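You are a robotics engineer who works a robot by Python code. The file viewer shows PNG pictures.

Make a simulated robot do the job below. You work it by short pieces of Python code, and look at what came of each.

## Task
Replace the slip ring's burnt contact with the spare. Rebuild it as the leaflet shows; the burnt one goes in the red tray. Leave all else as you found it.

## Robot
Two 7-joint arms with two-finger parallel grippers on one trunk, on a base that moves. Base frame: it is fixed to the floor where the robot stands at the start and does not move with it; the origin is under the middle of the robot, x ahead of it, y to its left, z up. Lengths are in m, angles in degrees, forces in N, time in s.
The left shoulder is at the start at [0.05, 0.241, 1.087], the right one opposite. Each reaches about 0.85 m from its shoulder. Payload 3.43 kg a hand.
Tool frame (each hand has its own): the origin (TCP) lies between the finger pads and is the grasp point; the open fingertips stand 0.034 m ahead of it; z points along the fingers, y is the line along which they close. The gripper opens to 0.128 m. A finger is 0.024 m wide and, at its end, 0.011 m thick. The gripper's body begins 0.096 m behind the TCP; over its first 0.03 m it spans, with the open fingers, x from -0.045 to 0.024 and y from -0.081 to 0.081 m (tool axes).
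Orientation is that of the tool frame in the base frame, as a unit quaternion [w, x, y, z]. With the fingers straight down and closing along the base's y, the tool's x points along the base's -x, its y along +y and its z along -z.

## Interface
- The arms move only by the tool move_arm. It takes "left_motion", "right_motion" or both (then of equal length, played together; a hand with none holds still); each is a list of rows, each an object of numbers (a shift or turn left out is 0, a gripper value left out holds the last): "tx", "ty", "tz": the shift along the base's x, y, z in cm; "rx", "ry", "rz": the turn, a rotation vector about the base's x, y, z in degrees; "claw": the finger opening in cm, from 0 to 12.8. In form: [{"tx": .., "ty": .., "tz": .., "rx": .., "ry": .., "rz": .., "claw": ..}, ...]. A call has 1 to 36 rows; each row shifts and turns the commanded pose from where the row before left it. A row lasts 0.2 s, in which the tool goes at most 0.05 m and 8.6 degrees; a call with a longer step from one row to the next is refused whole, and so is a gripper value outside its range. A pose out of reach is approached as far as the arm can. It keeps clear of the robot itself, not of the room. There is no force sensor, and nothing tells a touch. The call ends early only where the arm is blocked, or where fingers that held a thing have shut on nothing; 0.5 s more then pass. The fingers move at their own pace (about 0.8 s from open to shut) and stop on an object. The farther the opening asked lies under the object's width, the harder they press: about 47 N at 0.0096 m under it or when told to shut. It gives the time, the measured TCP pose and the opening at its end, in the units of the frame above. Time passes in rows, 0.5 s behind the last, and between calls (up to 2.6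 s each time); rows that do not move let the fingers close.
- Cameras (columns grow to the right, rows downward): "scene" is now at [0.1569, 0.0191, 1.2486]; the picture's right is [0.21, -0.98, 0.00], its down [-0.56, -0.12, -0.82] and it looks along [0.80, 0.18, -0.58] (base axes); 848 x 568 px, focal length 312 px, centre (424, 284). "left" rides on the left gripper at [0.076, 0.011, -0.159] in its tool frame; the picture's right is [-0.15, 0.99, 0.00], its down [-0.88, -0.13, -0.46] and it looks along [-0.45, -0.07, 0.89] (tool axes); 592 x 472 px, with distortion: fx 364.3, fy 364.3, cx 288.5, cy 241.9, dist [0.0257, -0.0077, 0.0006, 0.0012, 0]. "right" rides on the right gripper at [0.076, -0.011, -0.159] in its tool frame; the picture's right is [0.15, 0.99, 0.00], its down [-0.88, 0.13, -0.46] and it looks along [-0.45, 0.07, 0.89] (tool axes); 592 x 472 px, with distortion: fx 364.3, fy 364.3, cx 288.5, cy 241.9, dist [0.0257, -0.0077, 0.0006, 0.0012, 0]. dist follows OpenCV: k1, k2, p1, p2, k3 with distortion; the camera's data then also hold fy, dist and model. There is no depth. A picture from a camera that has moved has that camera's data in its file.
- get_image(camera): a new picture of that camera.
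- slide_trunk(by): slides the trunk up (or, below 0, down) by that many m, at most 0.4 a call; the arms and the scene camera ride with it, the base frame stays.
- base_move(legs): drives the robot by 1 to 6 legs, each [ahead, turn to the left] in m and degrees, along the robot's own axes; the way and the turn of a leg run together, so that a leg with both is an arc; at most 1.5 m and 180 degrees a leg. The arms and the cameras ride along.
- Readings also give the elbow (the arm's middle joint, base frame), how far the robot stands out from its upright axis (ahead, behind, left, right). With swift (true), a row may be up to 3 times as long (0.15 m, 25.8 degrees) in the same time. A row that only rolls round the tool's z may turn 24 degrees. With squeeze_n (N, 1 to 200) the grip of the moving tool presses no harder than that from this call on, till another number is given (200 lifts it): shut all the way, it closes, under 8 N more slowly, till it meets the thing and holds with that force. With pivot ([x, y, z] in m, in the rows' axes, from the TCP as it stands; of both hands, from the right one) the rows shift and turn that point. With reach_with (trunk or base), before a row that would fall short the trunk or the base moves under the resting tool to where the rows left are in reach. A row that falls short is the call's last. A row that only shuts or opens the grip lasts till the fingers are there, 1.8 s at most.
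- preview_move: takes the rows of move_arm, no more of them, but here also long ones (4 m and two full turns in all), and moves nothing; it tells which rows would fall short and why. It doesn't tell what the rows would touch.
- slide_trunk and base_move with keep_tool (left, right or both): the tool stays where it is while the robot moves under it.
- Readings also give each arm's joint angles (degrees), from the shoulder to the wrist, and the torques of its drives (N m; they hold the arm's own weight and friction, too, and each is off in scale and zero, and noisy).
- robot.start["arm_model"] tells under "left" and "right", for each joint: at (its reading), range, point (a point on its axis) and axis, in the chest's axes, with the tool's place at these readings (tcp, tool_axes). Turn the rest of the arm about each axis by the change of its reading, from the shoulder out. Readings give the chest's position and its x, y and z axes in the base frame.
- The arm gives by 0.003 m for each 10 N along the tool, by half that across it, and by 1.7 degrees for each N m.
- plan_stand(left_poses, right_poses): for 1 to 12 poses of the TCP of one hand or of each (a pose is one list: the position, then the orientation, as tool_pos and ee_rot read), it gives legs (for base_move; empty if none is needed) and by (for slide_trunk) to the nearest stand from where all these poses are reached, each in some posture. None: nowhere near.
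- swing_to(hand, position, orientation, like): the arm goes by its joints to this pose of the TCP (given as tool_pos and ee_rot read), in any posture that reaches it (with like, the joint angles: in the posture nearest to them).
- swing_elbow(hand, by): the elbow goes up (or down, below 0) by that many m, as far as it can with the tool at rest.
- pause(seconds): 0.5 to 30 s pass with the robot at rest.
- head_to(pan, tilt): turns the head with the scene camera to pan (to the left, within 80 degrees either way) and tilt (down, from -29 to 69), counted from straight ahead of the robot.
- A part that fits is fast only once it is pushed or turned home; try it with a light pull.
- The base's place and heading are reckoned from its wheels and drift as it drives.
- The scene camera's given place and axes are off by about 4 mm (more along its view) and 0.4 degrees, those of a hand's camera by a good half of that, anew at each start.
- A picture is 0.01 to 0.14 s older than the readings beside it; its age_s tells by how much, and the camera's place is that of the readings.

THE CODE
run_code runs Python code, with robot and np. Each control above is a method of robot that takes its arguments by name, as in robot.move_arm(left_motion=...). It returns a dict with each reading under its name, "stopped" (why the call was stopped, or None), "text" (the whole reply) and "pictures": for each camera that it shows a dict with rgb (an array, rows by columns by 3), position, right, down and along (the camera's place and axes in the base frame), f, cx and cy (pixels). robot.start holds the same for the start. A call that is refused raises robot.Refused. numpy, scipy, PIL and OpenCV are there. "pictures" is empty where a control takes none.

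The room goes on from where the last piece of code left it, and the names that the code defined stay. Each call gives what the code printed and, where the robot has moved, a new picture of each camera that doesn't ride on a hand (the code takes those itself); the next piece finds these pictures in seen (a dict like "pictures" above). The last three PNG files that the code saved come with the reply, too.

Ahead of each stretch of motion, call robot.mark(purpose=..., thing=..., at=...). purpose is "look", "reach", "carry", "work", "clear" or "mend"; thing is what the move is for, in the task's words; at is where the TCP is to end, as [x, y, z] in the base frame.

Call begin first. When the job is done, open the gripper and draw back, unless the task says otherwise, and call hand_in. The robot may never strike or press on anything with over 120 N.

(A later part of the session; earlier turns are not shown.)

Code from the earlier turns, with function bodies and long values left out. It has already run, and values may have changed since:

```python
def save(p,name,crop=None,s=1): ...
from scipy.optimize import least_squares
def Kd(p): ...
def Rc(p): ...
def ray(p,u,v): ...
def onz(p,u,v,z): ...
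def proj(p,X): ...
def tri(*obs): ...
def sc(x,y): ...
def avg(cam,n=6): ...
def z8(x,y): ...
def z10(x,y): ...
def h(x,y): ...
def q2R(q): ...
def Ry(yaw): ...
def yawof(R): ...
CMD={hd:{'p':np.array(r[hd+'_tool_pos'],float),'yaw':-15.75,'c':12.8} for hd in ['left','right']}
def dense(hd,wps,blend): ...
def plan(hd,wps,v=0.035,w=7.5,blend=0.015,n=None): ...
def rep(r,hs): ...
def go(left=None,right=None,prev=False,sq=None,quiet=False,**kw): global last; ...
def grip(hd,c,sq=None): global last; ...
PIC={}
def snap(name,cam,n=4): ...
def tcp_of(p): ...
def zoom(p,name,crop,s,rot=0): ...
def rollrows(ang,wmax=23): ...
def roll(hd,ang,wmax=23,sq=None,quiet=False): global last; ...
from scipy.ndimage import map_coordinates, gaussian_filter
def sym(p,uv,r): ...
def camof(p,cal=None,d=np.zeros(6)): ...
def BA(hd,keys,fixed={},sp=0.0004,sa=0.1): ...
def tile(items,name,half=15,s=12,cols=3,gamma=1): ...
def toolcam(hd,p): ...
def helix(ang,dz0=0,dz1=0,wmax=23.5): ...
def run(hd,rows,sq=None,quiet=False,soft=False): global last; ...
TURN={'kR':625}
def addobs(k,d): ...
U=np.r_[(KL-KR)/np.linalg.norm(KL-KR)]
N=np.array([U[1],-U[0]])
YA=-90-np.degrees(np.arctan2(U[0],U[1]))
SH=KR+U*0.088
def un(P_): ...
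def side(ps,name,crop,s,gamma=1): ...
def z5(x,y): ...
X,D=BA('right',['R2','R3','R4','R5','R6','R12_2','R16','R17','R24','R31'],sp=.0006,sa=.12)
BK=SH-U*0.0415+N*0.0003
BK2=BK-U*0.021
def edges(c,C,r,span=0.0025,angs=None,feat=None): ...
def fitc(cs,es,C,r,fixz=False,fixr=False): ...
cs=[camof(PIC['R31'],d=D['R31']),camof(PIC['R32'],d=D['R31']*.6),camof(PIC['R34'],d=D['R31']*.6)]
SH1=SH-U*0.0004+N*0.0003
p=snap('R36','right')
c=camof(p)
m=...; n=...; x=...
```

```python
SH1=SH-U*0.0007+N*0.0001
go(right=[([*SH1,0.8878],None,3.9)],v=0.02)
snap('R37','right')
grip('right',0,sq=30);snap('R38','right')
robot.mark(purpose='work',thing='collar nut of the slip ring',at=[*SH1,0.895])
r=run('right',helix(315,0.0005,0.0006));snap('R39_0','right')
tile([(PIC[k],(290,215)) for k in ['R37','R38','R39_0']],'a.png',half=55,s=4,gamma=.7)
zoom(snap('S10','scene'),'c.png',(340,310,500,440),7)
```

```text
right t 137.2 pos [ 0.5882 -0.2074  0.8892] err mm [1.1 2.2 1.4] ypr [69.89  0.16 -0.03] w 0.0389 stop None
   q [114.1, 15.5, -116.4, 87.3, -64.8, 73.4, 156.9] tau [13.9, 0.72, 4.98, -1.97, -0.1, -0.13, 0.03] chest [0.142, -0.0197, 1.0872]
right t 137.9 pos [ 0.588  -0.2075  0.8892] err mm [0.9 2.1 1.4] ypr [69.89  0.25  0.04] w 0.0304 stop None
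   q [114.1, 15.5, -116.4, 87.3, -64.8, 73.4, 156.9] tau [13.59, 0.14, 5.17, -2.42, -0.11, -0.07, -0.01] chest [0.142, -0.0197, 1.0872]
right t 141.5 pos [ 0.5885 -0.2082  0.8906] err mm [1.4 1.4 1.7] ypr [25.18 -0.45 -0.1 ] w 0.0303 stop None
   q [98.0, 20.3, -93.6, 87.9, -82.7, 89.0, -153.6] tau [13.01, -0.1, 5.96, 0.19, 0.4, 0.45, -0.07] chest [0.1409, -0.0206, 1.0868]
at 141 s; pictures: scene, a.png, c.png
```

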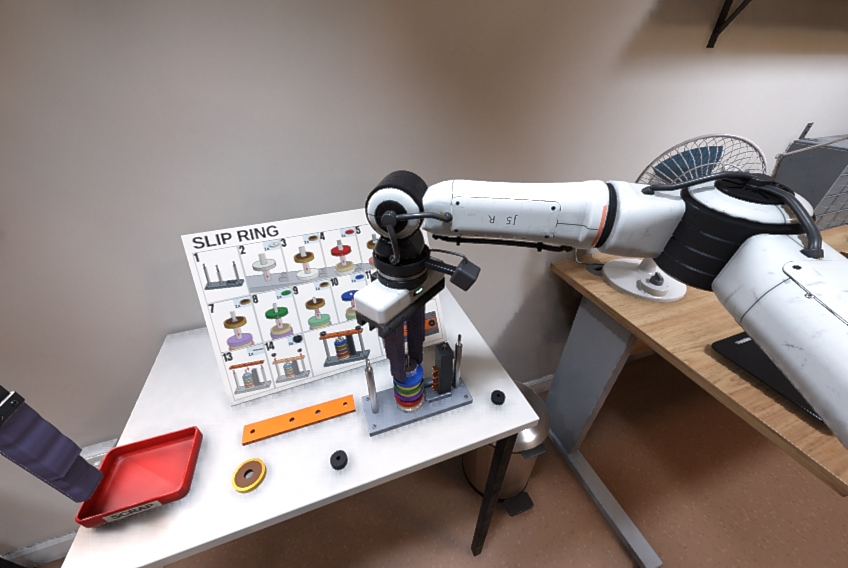

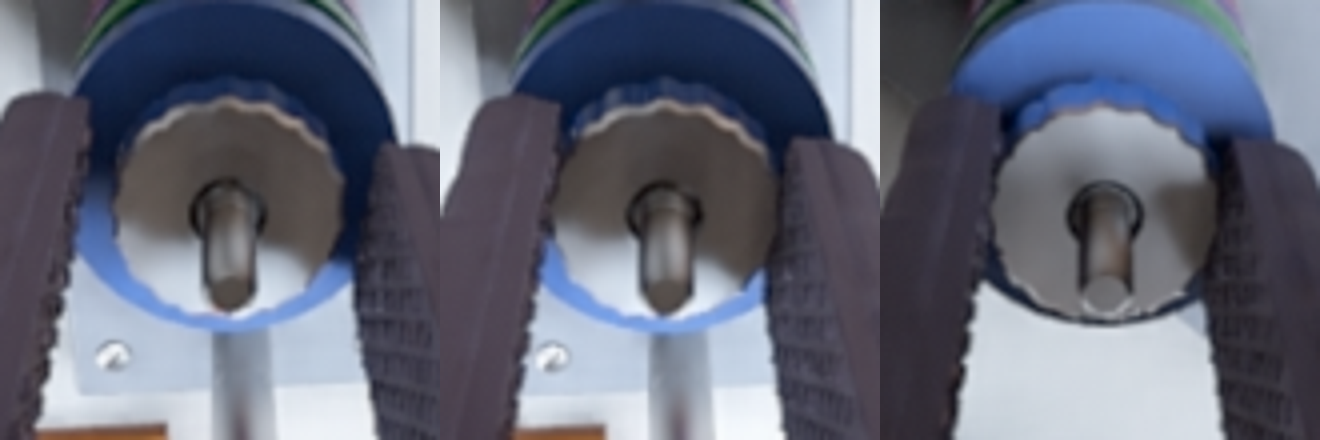

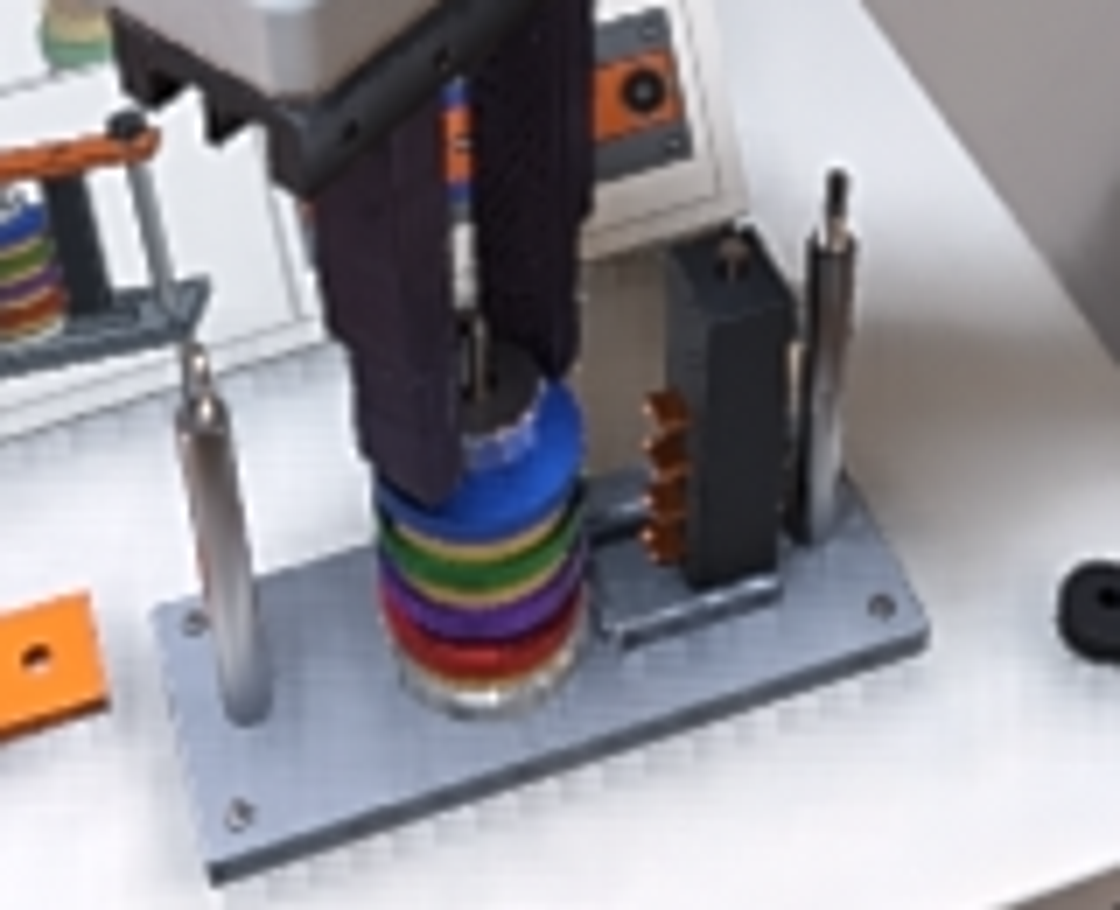

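```python
TURN['col']=315
for i in range(1,5):
    run('right',[{'claw':3.9}]+helix(-315,0,-0.0028 if i>1 else 0)+[{'claw':0}],sq=22,quiet=True)
    snap('R40_%d'%i,'right')
    r=run('right',helix(315,0.001,0.003));TURN['col']+=315
    p=snap('R39_%d'%i,'right');t=r['right_joint torques']
    if t[0]+t[2]<21.2: break
print(TURN,CMD['right'])
tile([(PIC[k],(290,215)) for k in ['R38']+[k for k in PIC if k.startswith('R39_')]],'a.png',half=55,s=4,gamma=.7)
```

```text
right t 150.3 pos [ 0.5883 -0.2078  0.8922] err mm [ 1.2  1.8 -0.7] ypr [25.18 -0.14  0.09] w 0.0309 stop None
   q [97.9, 20.2, -93.2, 87.7, -82.7, 89.7, -153.5] tau [15.15, 0.44, 7.39, -0.56, -0.18, 0.08, -0.04] chest [0.1412, -0.0208, 1.0871]
right t 159.2 pos [ 0.5881 -0.2074  0.8907] err mm [ 1.   2.2 -3.4] ypr [24.82  0.    0.  ] w 0.0305 stop None
   q [98.4, 20.1, -94.1, 87.6, -82.0, 89.2, -153.5] tau [17.34, 0.44, 9.17, -1.04, -0.26, 0.14, -0.05] chest [0.1413, -0.0216, 1.0859]
right t 168.1 pos [ 0.5883 -0.2084  0.8924] err mm [ 1.2  1.2 -2.9] ypr [25.07  0.2   0.16] w 0.0309 stop None
   q [98.3, 19.9, -93.5, 87.2, -82.0, 89.8, -153.8] tau [15.17, 0.01, 7.33, -0.77, -0.07, 0.13, -0.08] chest [0.1426, -0.019, 1.0867]
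right t 176.9 pos [ 0.5873 -0.2091  0.8969] err mm [0.2 0.5 0.4] ypr [25.29  0.25 -0.06] w 0.0303 stop None
   q [98.7, 19.9, -93.5, 87.2, -81.8, 89.9, -153.9] tau [14.15, -0.77, 6.02, -0.94, 0.05, 0.14, -0.02] chest [0.1422, -0.019, 1.0866]
{'kR': 1570, 'col': 1575} {'p': array([ 0.5871, -0.2096,  0.8965]), 'yaw': np.float64(24.999999999999993), 'c': 0}
at 177 s; pictures: scene, a.png
```

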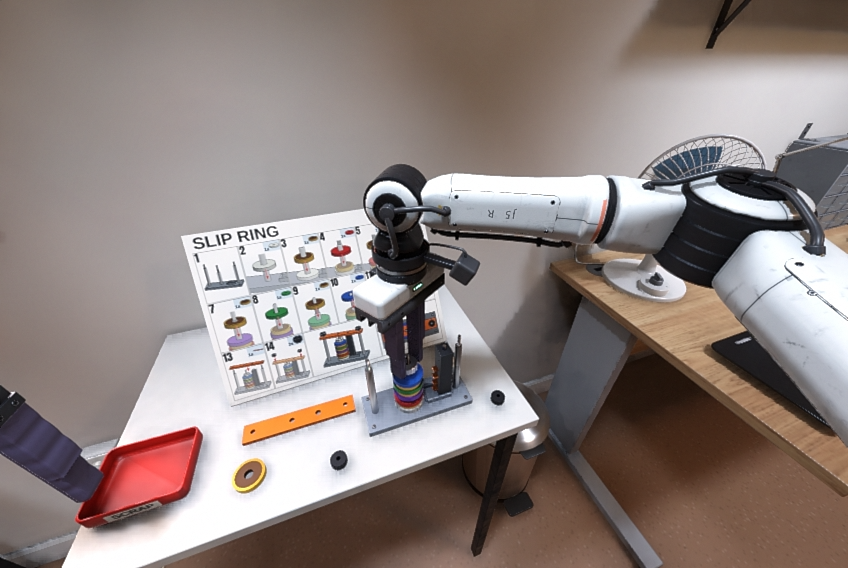

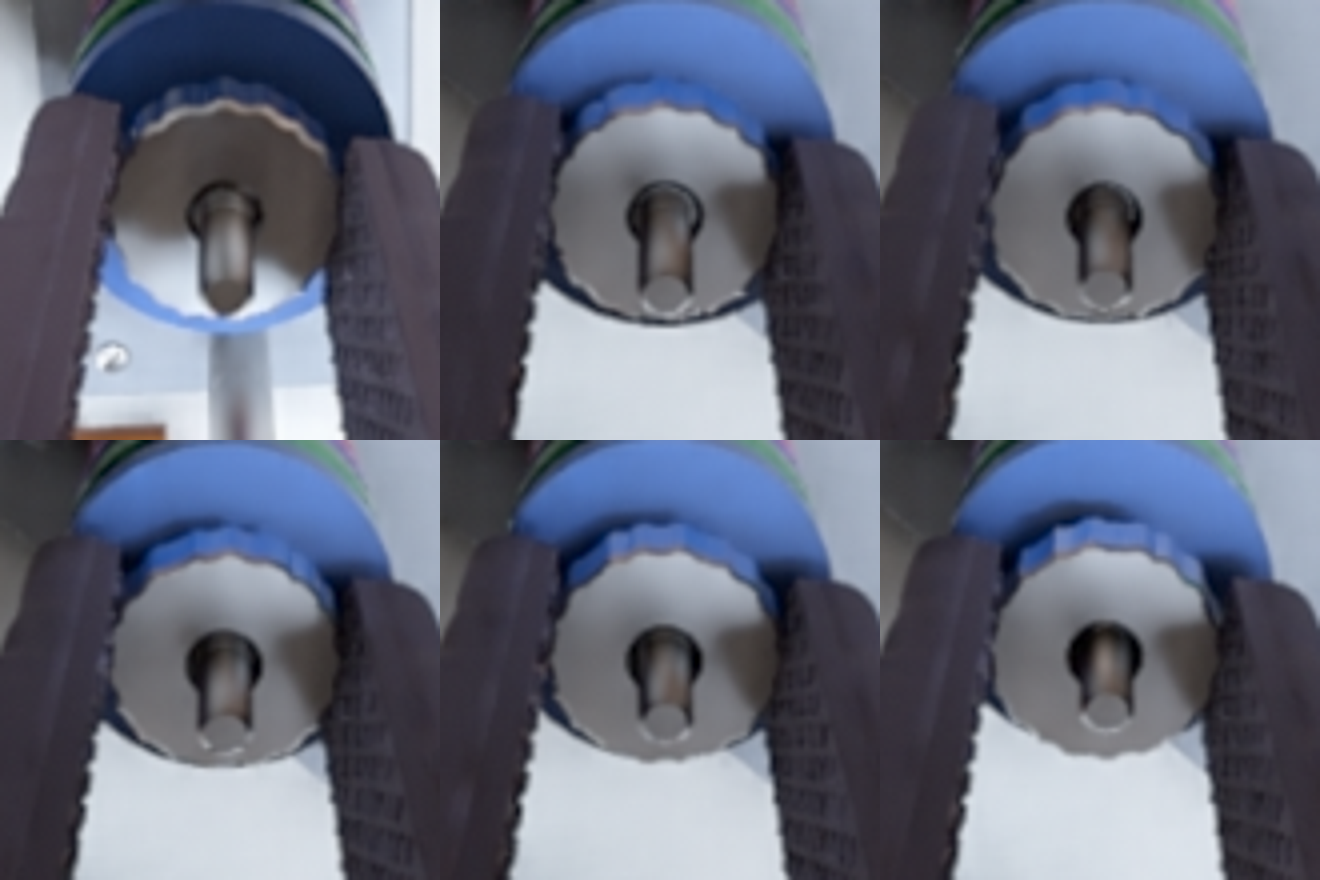

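```python
PC=SH-U*0.152+N*0.035
robot.mark(purpose='carry',thing='collar nut of the slip ring',at=[*PC,0.799])
go(right=[([*SH1,0.945],20),([*SH1,0.963],8),([*PC,0.963],-88),([*PC,0.90],YA),([*PC,0.809],)],v=0.025,w=8.2,blend=0.015)
snap('R41','right')
go(right=[([*PC,0.7985],)],v=0.005)
p=snap('R42','right')
tile([(PIC[k],(290,215)) for k in ['R39_4','R41','R42']],'a.png',half=55,s=4,gamma=.7)
zoom(snap('S11','scene'),'c.png',(340,310,500,440),7)
```

```text
right t 181.8 pos [ 0.603  -0.3633  0.8098] err mm [1.9 1.  0.8] ypr [-97.7   -0.17  -0.15] w 0.0303 stop None
   q [95.3, 34.2, -105.9, 80.9, -83.6, 78.2, -52.7] tau [14.46, -0.48, 5.8, -0.38, -0.04, -0.13, 0.03] chest [0.1424, -0.019, 1.0865]
right t 182.8 pos [ 0.603  -0.3637  0.8003] err mm [1.9 0.6 1.8] ypr [-98.19  -0.25  -0.06] w 0.0303 stop None
   q [94.4, 34.1, -106.1, 80.6, -84.2, 77.2, -52.2] tau [12.16, -1.62, 4.95, -0.83, -0.06, -0.34, -0.05] chest [0.1421, -0.0188, 1.0866]
at 183 s; pictures: scene, a.png, c.png
```

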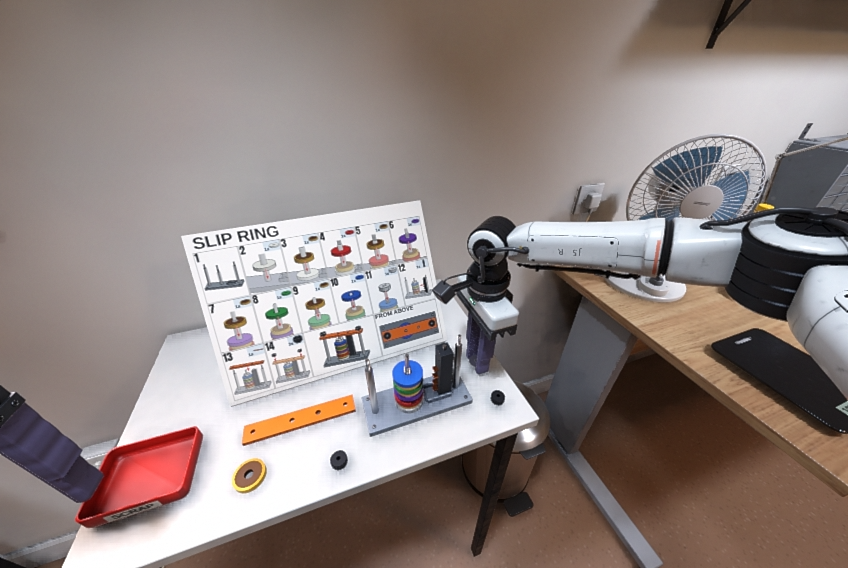

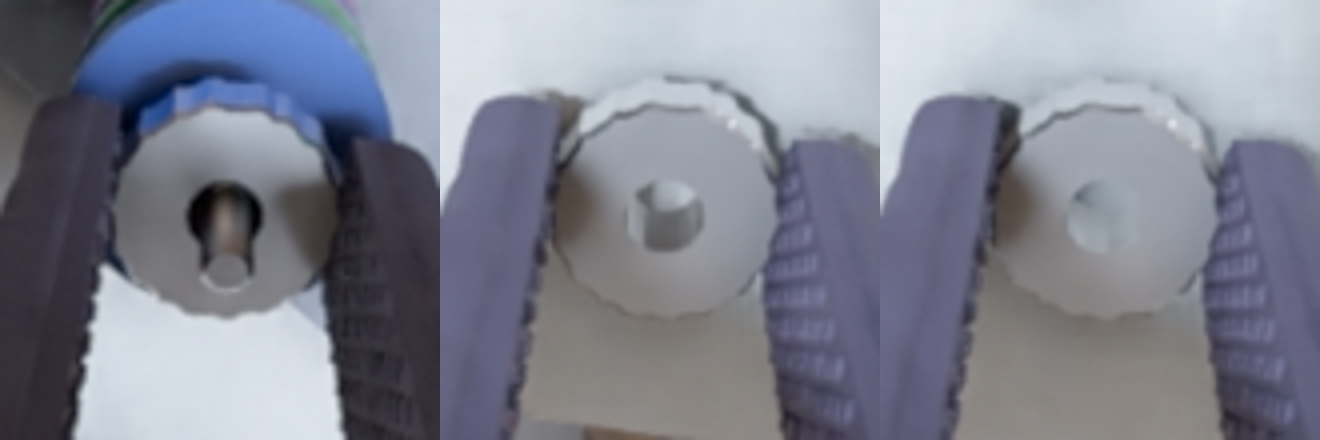

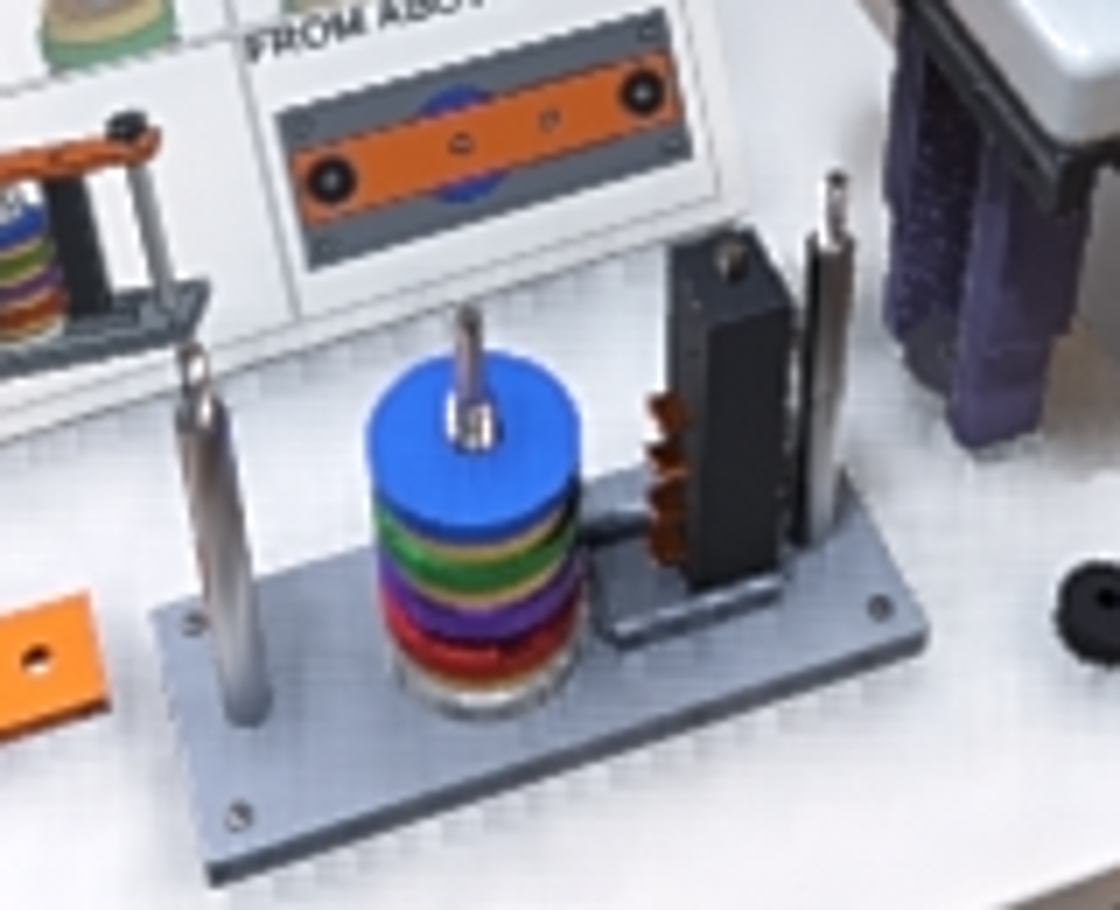

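```python
robot.mark(purpose='clear',thing='collar nut of the slip ring',at=[*PC,0.90])
grip('right',4.3);snap('R43','right')
SH2=SH-U*0.0006+N*0.0004
robot.mark(purpose='reach',thing='discs above the burnt contact',at=[*SH2,0.838])
go(right=[([*PC,0.962],),([*SH2,0.962],YA,6.2),([*SH2,0.895],)],v=0.035,blend=0.018)
p=snap('R44','right');zoom(p,'a.png',(200,100,380,280),6)
c=camof(p);x=np.r_[SH,.851,.025]
for it in range(2): x,m,n=fitc([c],[edges(c,x[:3],x[3])],x[:3],x[3],fixz=True)
print(un(x),x,m,n)
tile([(PIC[k],(290,215)) for k in ['R41','R42','R43']],'b.png',half=55,s=4,gamma=.7)
```

```text
right t 183.6 pos [ 0.6034 -0.3627  0.7983] err mm [ 2.3  1.6 -0.2] ypr [-98.19  -0.25  -0.06] w 0.0432 stop None
   q [94.2, 34.0, -106.2, 80.6, -84.3, 77.1, -52.2] tau [14.34, -0.52, 5.9, -0.3, 0.0, -0.11, 0.03] chest [0.1423, -0.019, 1.0864]
right t 186.6 pos [ 0.5912 -0.2076  0.8958] err mm [3.8 2.  0.8] ypr [-98.19  -0.26  -0.23] w 0.0606 stop None
   q [104.3, 18.8, -101.4, 86.6, -76.0, 84.5, -31.8] tau [13.81, 0.26, 5.96, -0.98, -0.02, -0.14, 0.0] chest [0.1424, -0.019, 1.0866]
[-1.4 -1.1] [ 0.5858 -0.2102  0.8507  0.025 ] 0.12264920309449853 72
at 187 s; pictures: scene, a.png, b.png
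```

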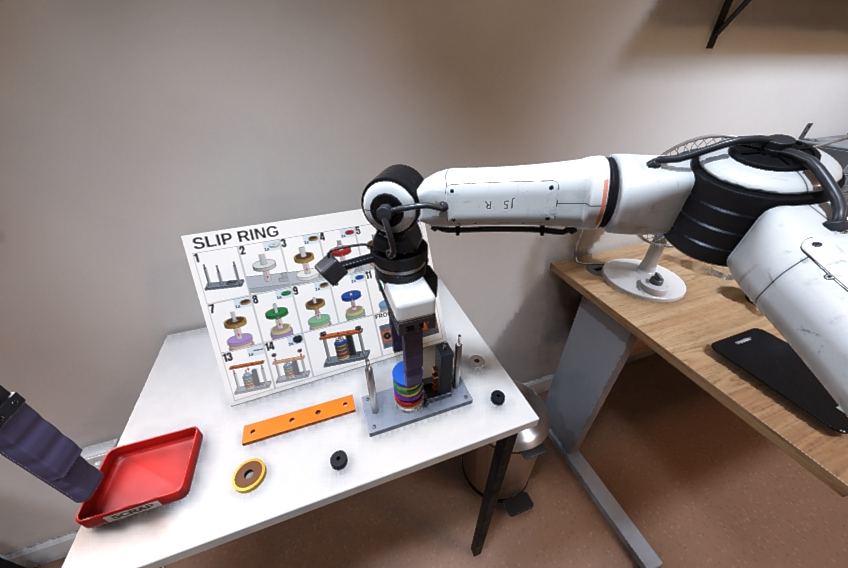

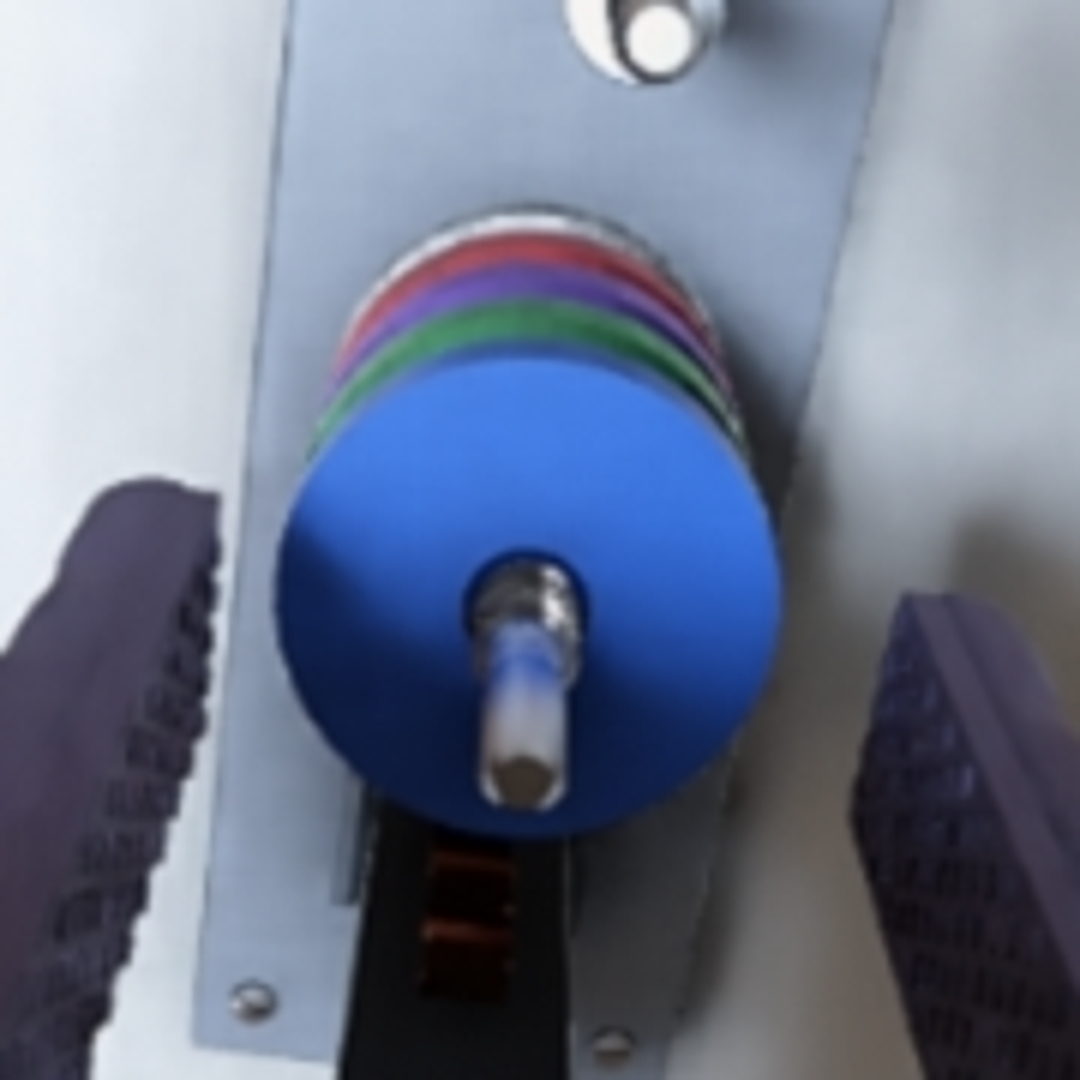

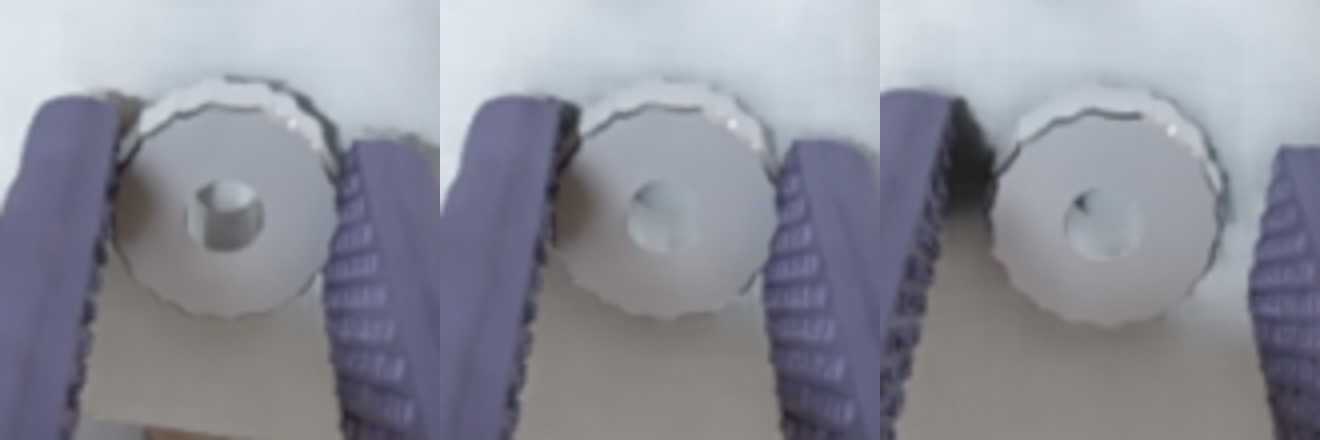

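```python
c=camof(PIC['R44']);print('tip',un(onz(c,200+522/6-.42,100+781/6-.42,.8904)),'studL',un(onz(c,200+657/6-.42,100+37/6-.42,.9041)))
x2,m,n=fitc([c],[edges(c,x[:3],.0063,.001,angs=np.arange(-20,185,5))],x[:3],.0063,fixz=True);print('hole',un(x2),x2[3])
SH2=SH-U*0.0012-N*0.0011
go(right=[([*SH2,0.875],),([*SH2,0.838],)],v=0.02)
snap('R45','right');zoom(snap('S12','scene'),'c.png',(360,330,470,430),9)
side([PIC['R45']],'a.png',(190,100,390,340),4,.7)
c=camof(PIC['R45']);x=np.r_[SH2,.851,.025]
for it in range(2): x,m,n=fitc([c],[edges(c,x[:3],x[3])],np.r_[x[:2],.851],x[3],fixz=True)
print(un(x),x,m,n)
```

```text
tip [-1.6 -1.3] studL [58.4 -1.3]
hole [-1.5 -1.2] 0.006287283755021706
right t 188.1 pos [ 0.5863 -0.2093  0.8369] err mm [ 0.5  0.7 -1.1] ypr [-98.19  -0.17  -0.15] w 0.0606 stop None
   q [99.0, 19.0, -104.4, 88.1, -81.0, 79.1, -30.4] tau [13.66, -0.58, 5.88, -0.74, -0.04, -0.15, -0.01] chest [0.1423, -0.019, 1.0866]
[-1.1 -0.2] [ 0.5867 -0.21    0.851   0.0251] 0.1538986960736618 72
at 188 s; pictures: scene, c.png, a.png
```

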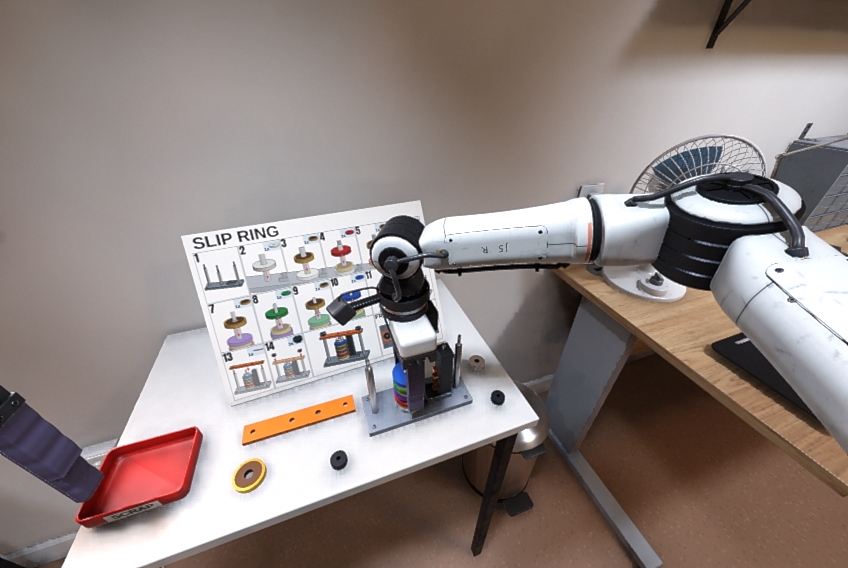

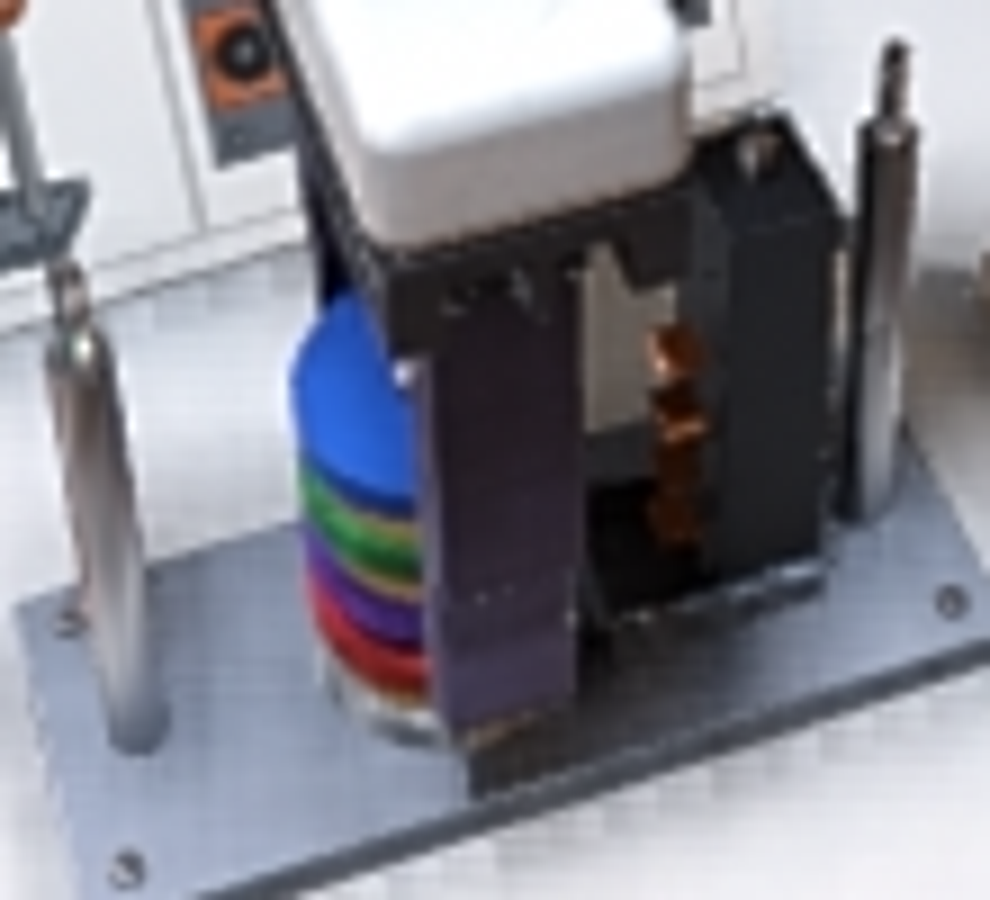

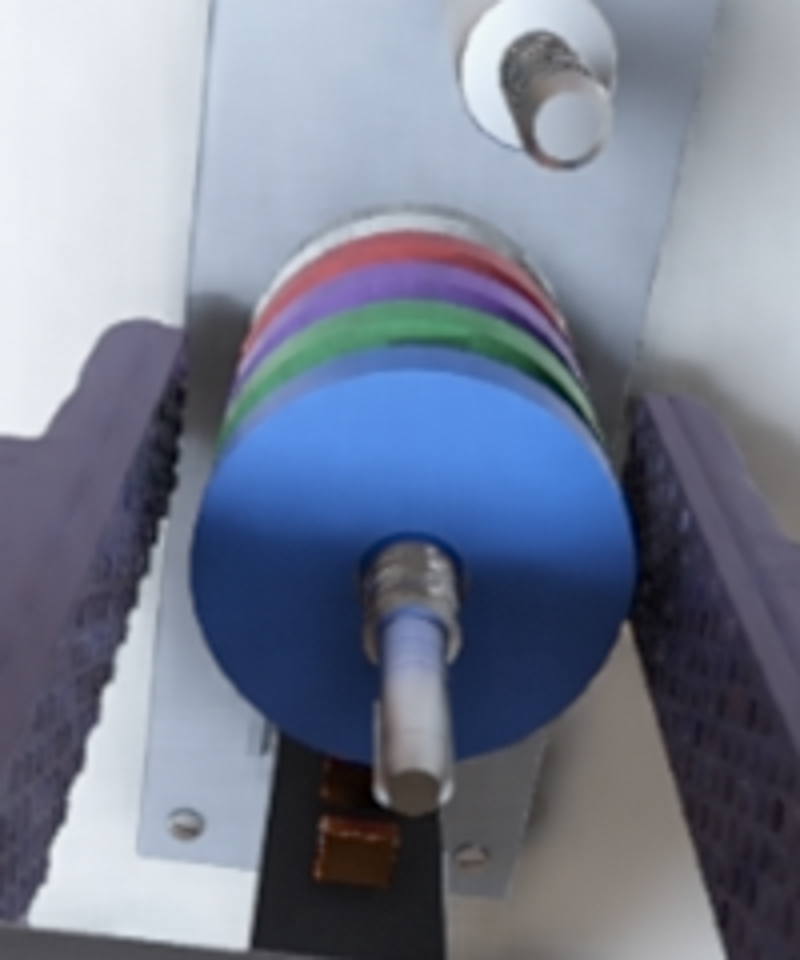

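```python
tc=toolcam('right',PIC['R4'])
print('axis px at knob',proj(tc,[0,0,.021]),'gripped',onz(tc,290.2,215,.021))
for nm,(xx,yy) in dict(bluetop=(412,370),blue=(412,345),green=(410,299),purple=(408,263),red=(410,231),white=(410,205)).items():
    o,w=ray(c,190+xx/4-.375,100+yy/4-.375);d=o[:2]-x[:2];A=w[:2]@w[:2];B=2*d@w[:2];C_=d@d-.025**2;t=(-B-np.sqrt(B*B-4*A*C_))/2/A;print(nm,(o+w*t)[2])
```

```text
axis px at knob [290.1735 215.4538] gripped [ 0.0003 -0.      0.021 ]
bluetop 0.8510659403364789
blue 0.8427821364426737
green 0.8252587558734256
purple 0.8089783840645532
red 0.7920909710357573
white 0.7762765951565773
at 188 s; pictures: none, as the robot has not moved
```

```python
SH2=SH-U*0.0011-N*0.0004
d=(SH2-CMD['right']['p'][:2])*100
run('right',[{'tx':float(d[0]),'ty':float(d[1]),'claw':5.5},{'claw':0}],sq=30)
snap('R46','right')
robot.mark(purpose='carry',thing='discs above the burnt contact',at=[*(SH-U*.17),0.965])
go(right=[([*SH2,0.868],)],v=0.01)
snap('R47','right');zoom(snap('S13','scene'),'c.png',(360,330,470,430),9)
side([PIC[k] for k in ['R45','R46','R47']],'a.png',(215,100,375,340),3,.7)
```

```text
right t 189.1 pos [ 0.5872 -0.2089  0.8375] err mm [ 0.7  1.1 -0.5] ypr [-98.19  -0.25  -0.06] w 0.0495 stop None
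   q [98.9, 18.9, -104.4, 87.8, -81.0, 79.1, -30.6] tau [14.11, -0.3, 5.98, -0.69, 0.08, -0.18, 0.0] chest [0.1423, -0.019, 1.0865]
right t 190.6 pos [ 0.5886 -0.209   0.8674] err mm [ 2.1  1.  -0.6] ypr [-98.19  -0.26  -0.23] w 0.0495 stop None
   q [101.5, 19.3, -102.5, 87.7, -78.8, 82.1, -31.1] tau [14.91, -0.4, 6.51, -1.35, 0.09, 0.02, -0.01] chest [0.1424, -0.019, 1.0865]
at 191 s; pictures: scene, c.png, a.png
```

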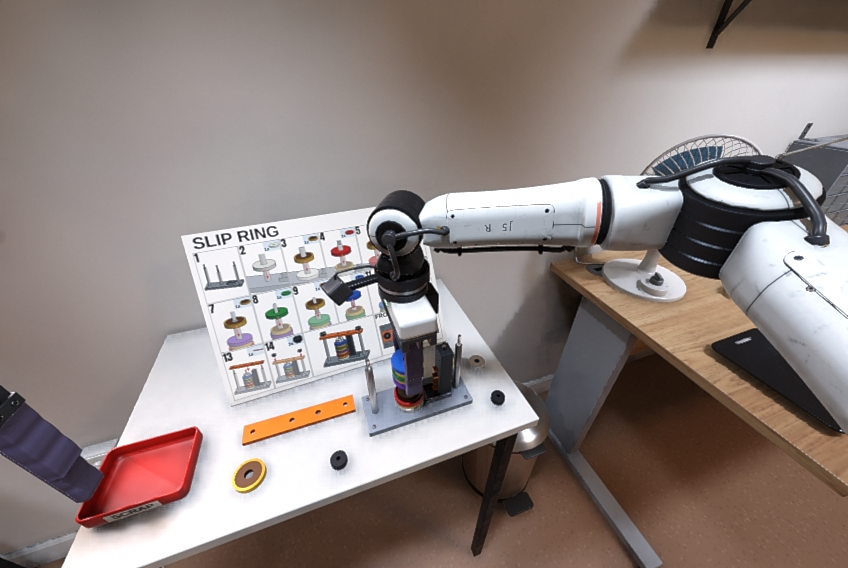

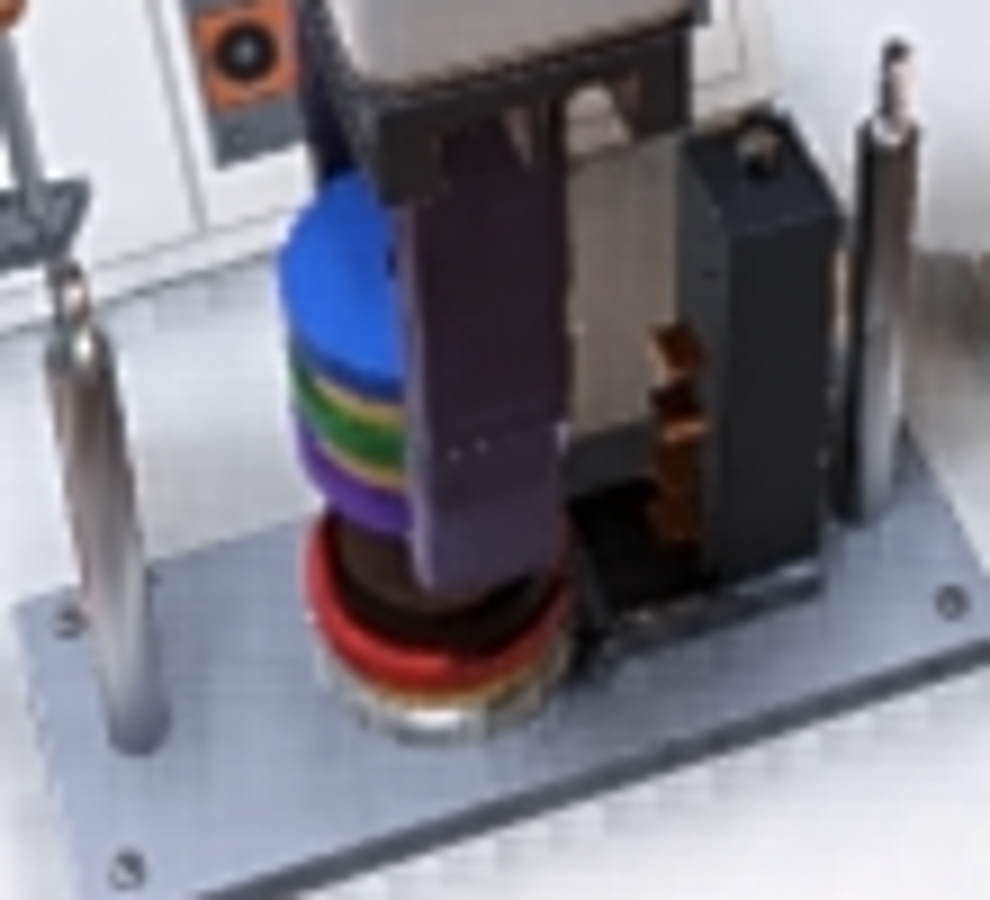

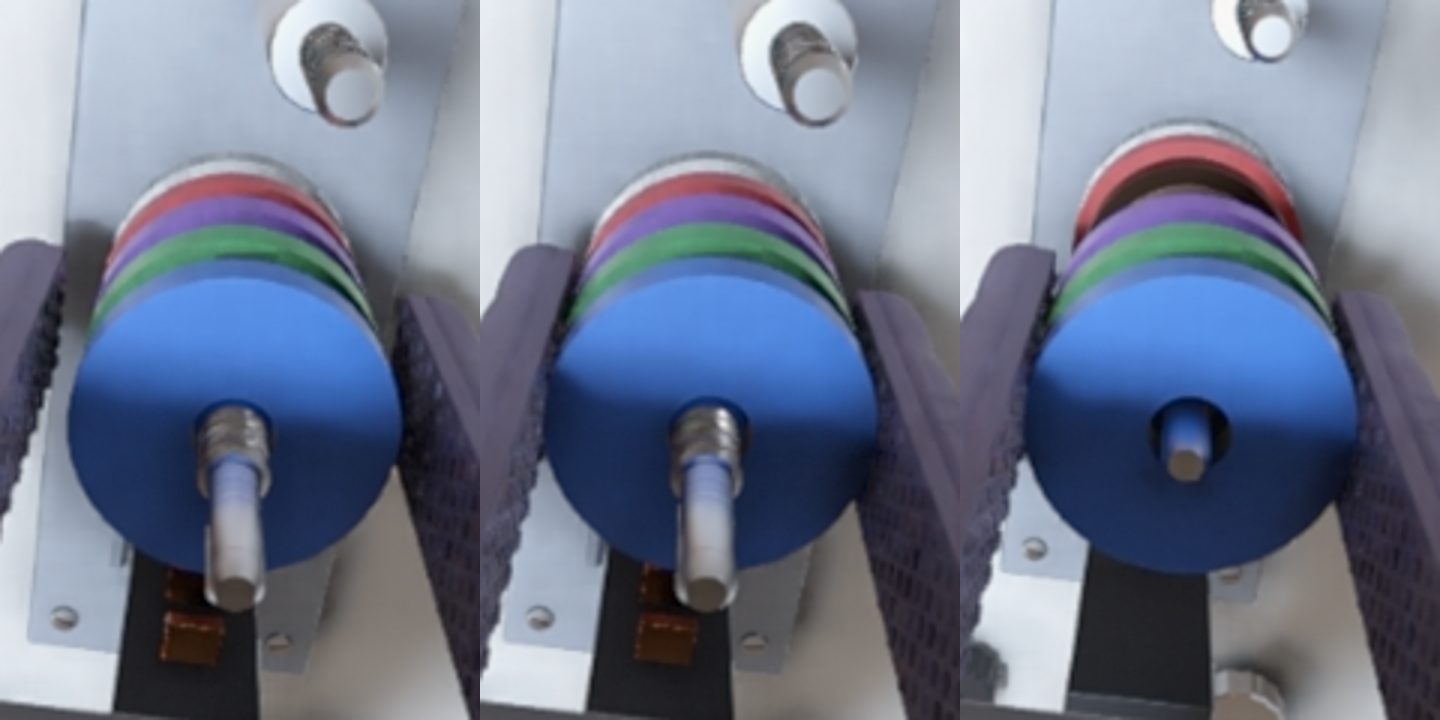

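```python
go(right=[([*SH2,0.928],)],v=0.015)
snap('R48','right')
PS=SH-U*0.178-N*0.03
LW=SH+U*0.17-N*0.02
robot.mark(purpose='reach',thing='burnt contact',at=[*SH,0.836])
go(right=[([*SH2,0.962],),([*(SH-U*.06-N*.01),0.962],YA+10),([*PS,0.958],YA+35)],left=[([*LW,0.955],-75,7.5)],v=0.025,blend=0.015)
snap('R49','right');p=snap('L4','left');save(p,'b.png',s=2)
side([PIC[k] for k in ['R47','R48','R49']],'a.png',(215,100,375,340),3,.7)
zoom(snap('S14','scene'),'c.png',(360,330,470,430),9)
```

```text
right t 192.3 pos [ 0.5874 -0.2091  0.9297] err mm [0.9 0.9 1.7] ypr [-98.19  -0.26  -0.23] w 0.0495 stop None
   q [107.5, 19.1, -99.9, 85.9, -73.3, 87.5, -32.6] tau [14.6, 0.4, 6.45, -1.91, 0.1, -0.01, -0.05] chest [0.1424, -0.0191, 1.0865]
left t 195.5 pos [ 0.5902 -0.0374  0.9539] err mm [-0.2  0.4 -1.1] ypr [-75.05   0.23   0.11] w 0.0741 stop None
   q [97.4, 29.4, -80.6, 100.1, 98.7, -101.8, 12.6] tau [19.41, 0.98, 5.95, -1.31, 0.0, -0.11, -0.05] chest [0.1419, -0.0205, 1.0875]
right t 195.5 pos [ 0.5342 -0.3807  0.9582] err mm [1.1 0.5 0.2] ypr [-63.19  -0.04   0.16] w 0.0495 stop None
   q [109.1, 46.7, -96.9, 95.9, -76.4, 95.6, -83.4] tau [13.0, -2.58, 6.4, -1.26, 0.03, -0.08, 0.03] chest [0.1419, -0.0205, 1.0875]
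at 195 s; pictures: scene, b.png, a.png, c.png
```

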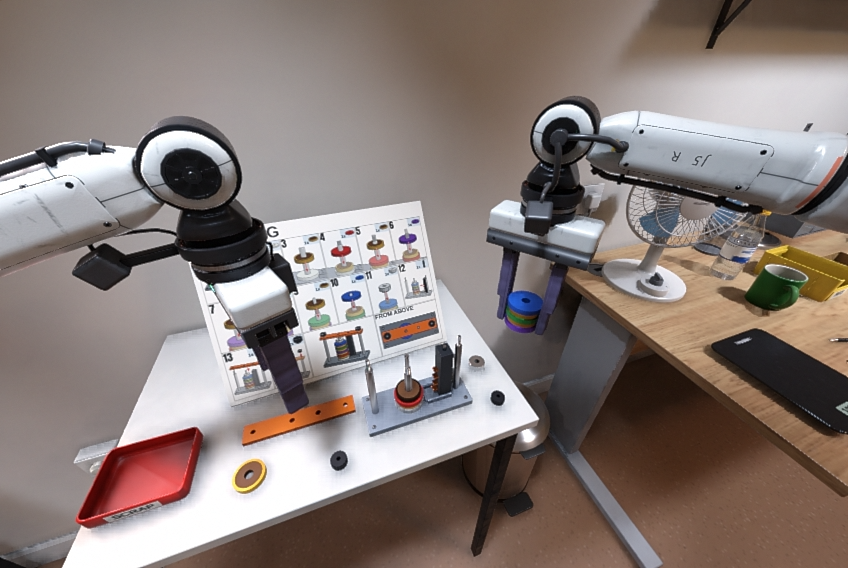

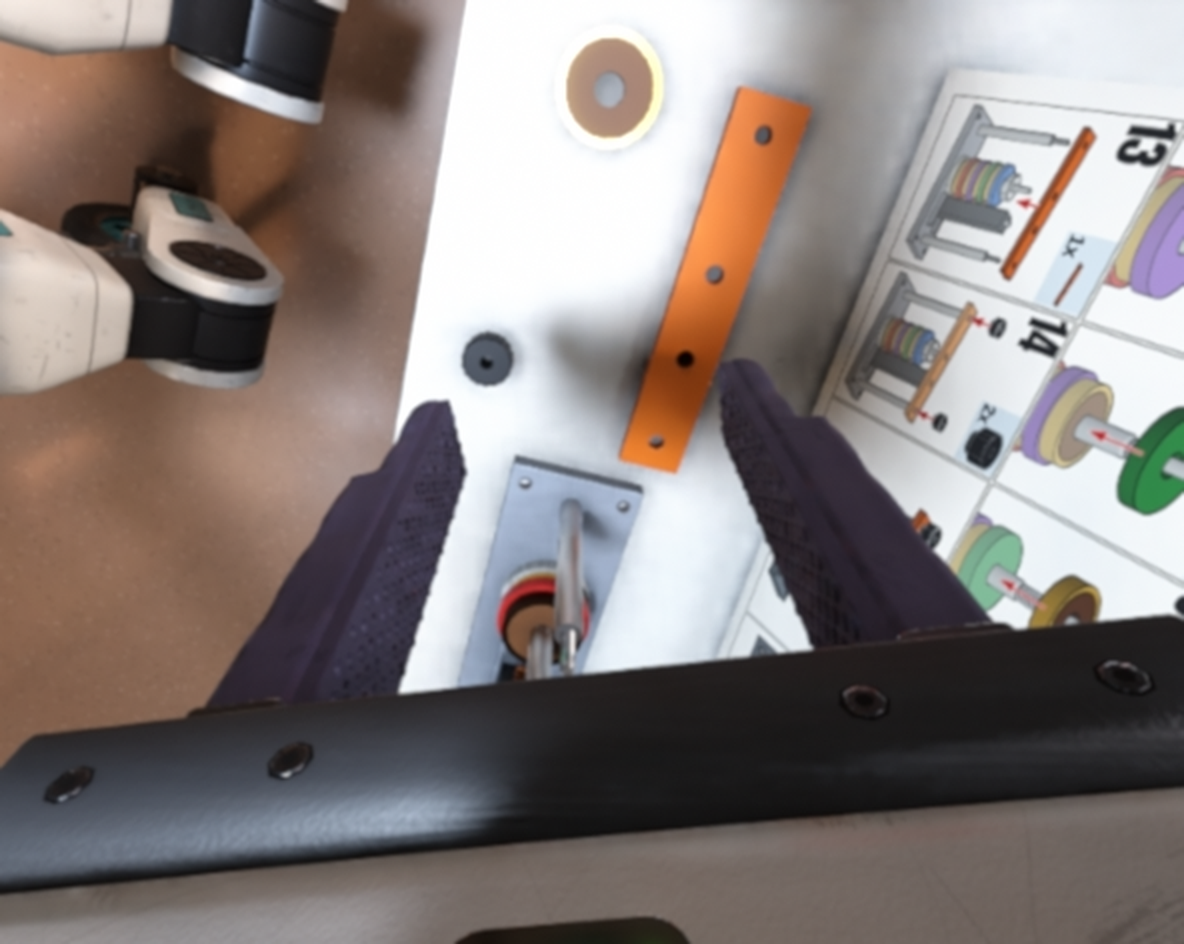

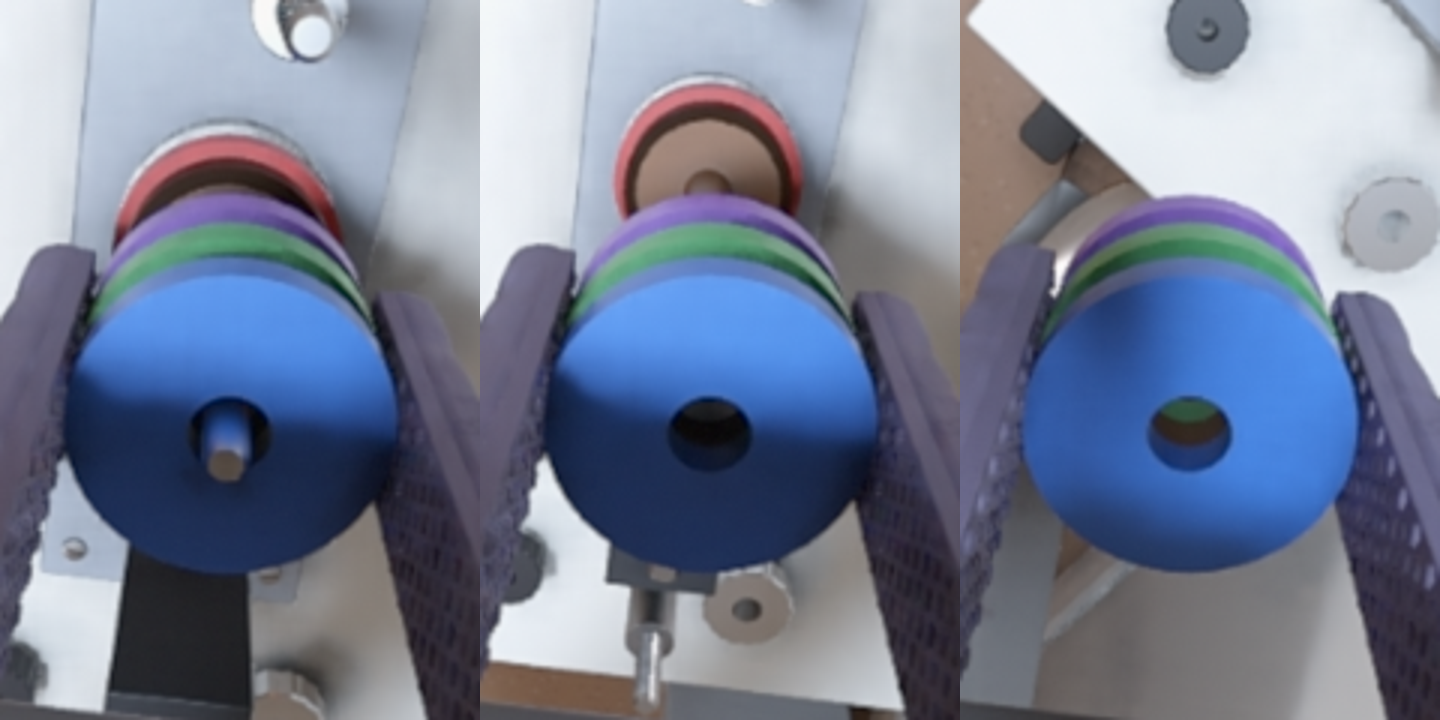

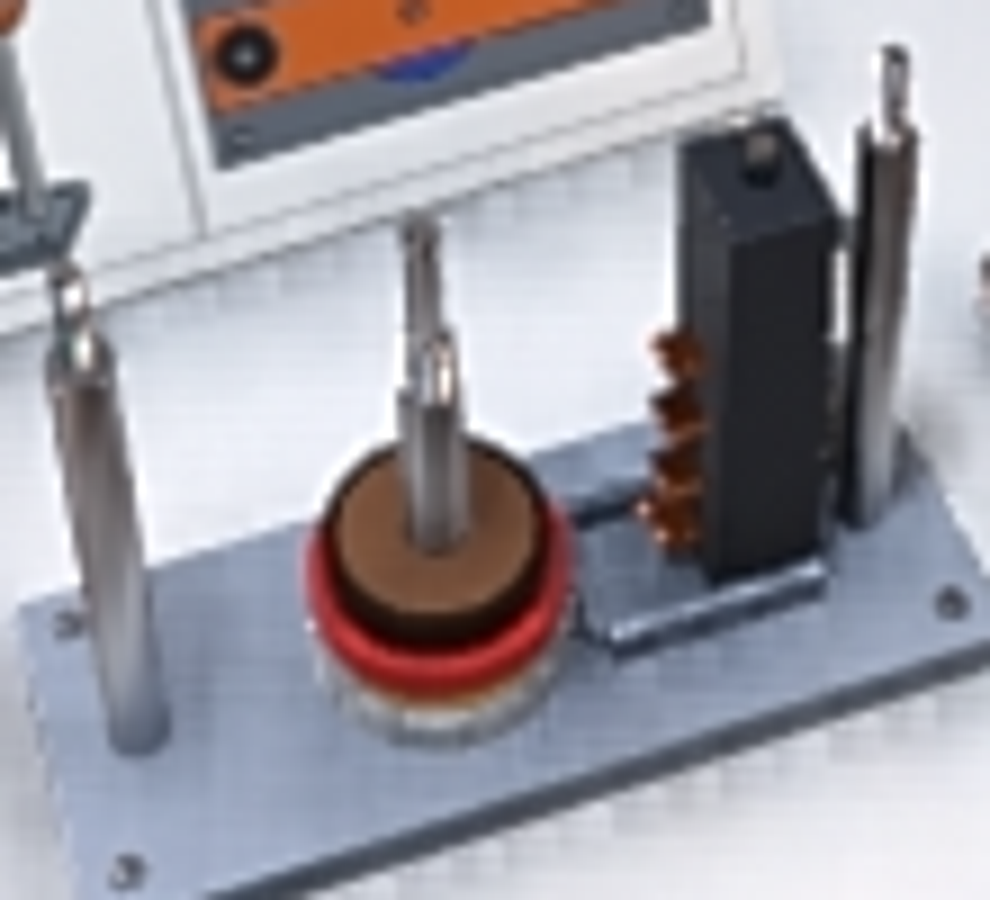

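```python
go(left=[([*(SH+U*.02),0.955],YA,5.8),([*SH,0.93],)],v=0.035,blend=0.012)
p=snap('L5','left');save(p,'b.png',s=2)
c=camof(p)
for n in X: print(n,np.round(proj(c,X[n])*2+.5))
tile([(PIC['L2'],(178,207)),(PIC['L4'],(224,200)),(PIC['L5'],(238,198)),(PIC['L2'],(410,175)),(PIC['L4'],(362,181)),(PIC['L5'],(348,183))],'a.png',half=20,s=10,gamma=.7)
```

```text
left t 197.4 pos [ 0.5854 -0.2078  0.93  ] err mm [-1.7  1.1  0. ] ypr [-97.7   -0.09  -0.08] w 0.0587 stop None
   q [96.2, -1.6, -83.9, 67.7, 93.5, -97.8, -12.1] tau [21.67, 1.85, 5.69, -0.56, -0.11, 0.0, -0.01] chest [0.1426, -0.0201, 1.0872]
bBR [663. 673.]
kL [542. 196.]
kR [615. 674.]
l1 [891. 257.]
l2 [977. 263.]
l3 [889. 497.]
l4 [961. 525.]
lKL [932. 274.]
lKR [924. 500.]
leafBR [844. 515.]
lh1 [928. 374.]
lh2 [926. 437.]
pin [596. 530.]
sBL [621. 128.]
sBR [660. 502.]
sFL [484. 149.]
sFR [550. 512.]
sh [577. 411.]
tFR [457. 667.]
at 197 s; pictures: scene, b.png, a.png
```

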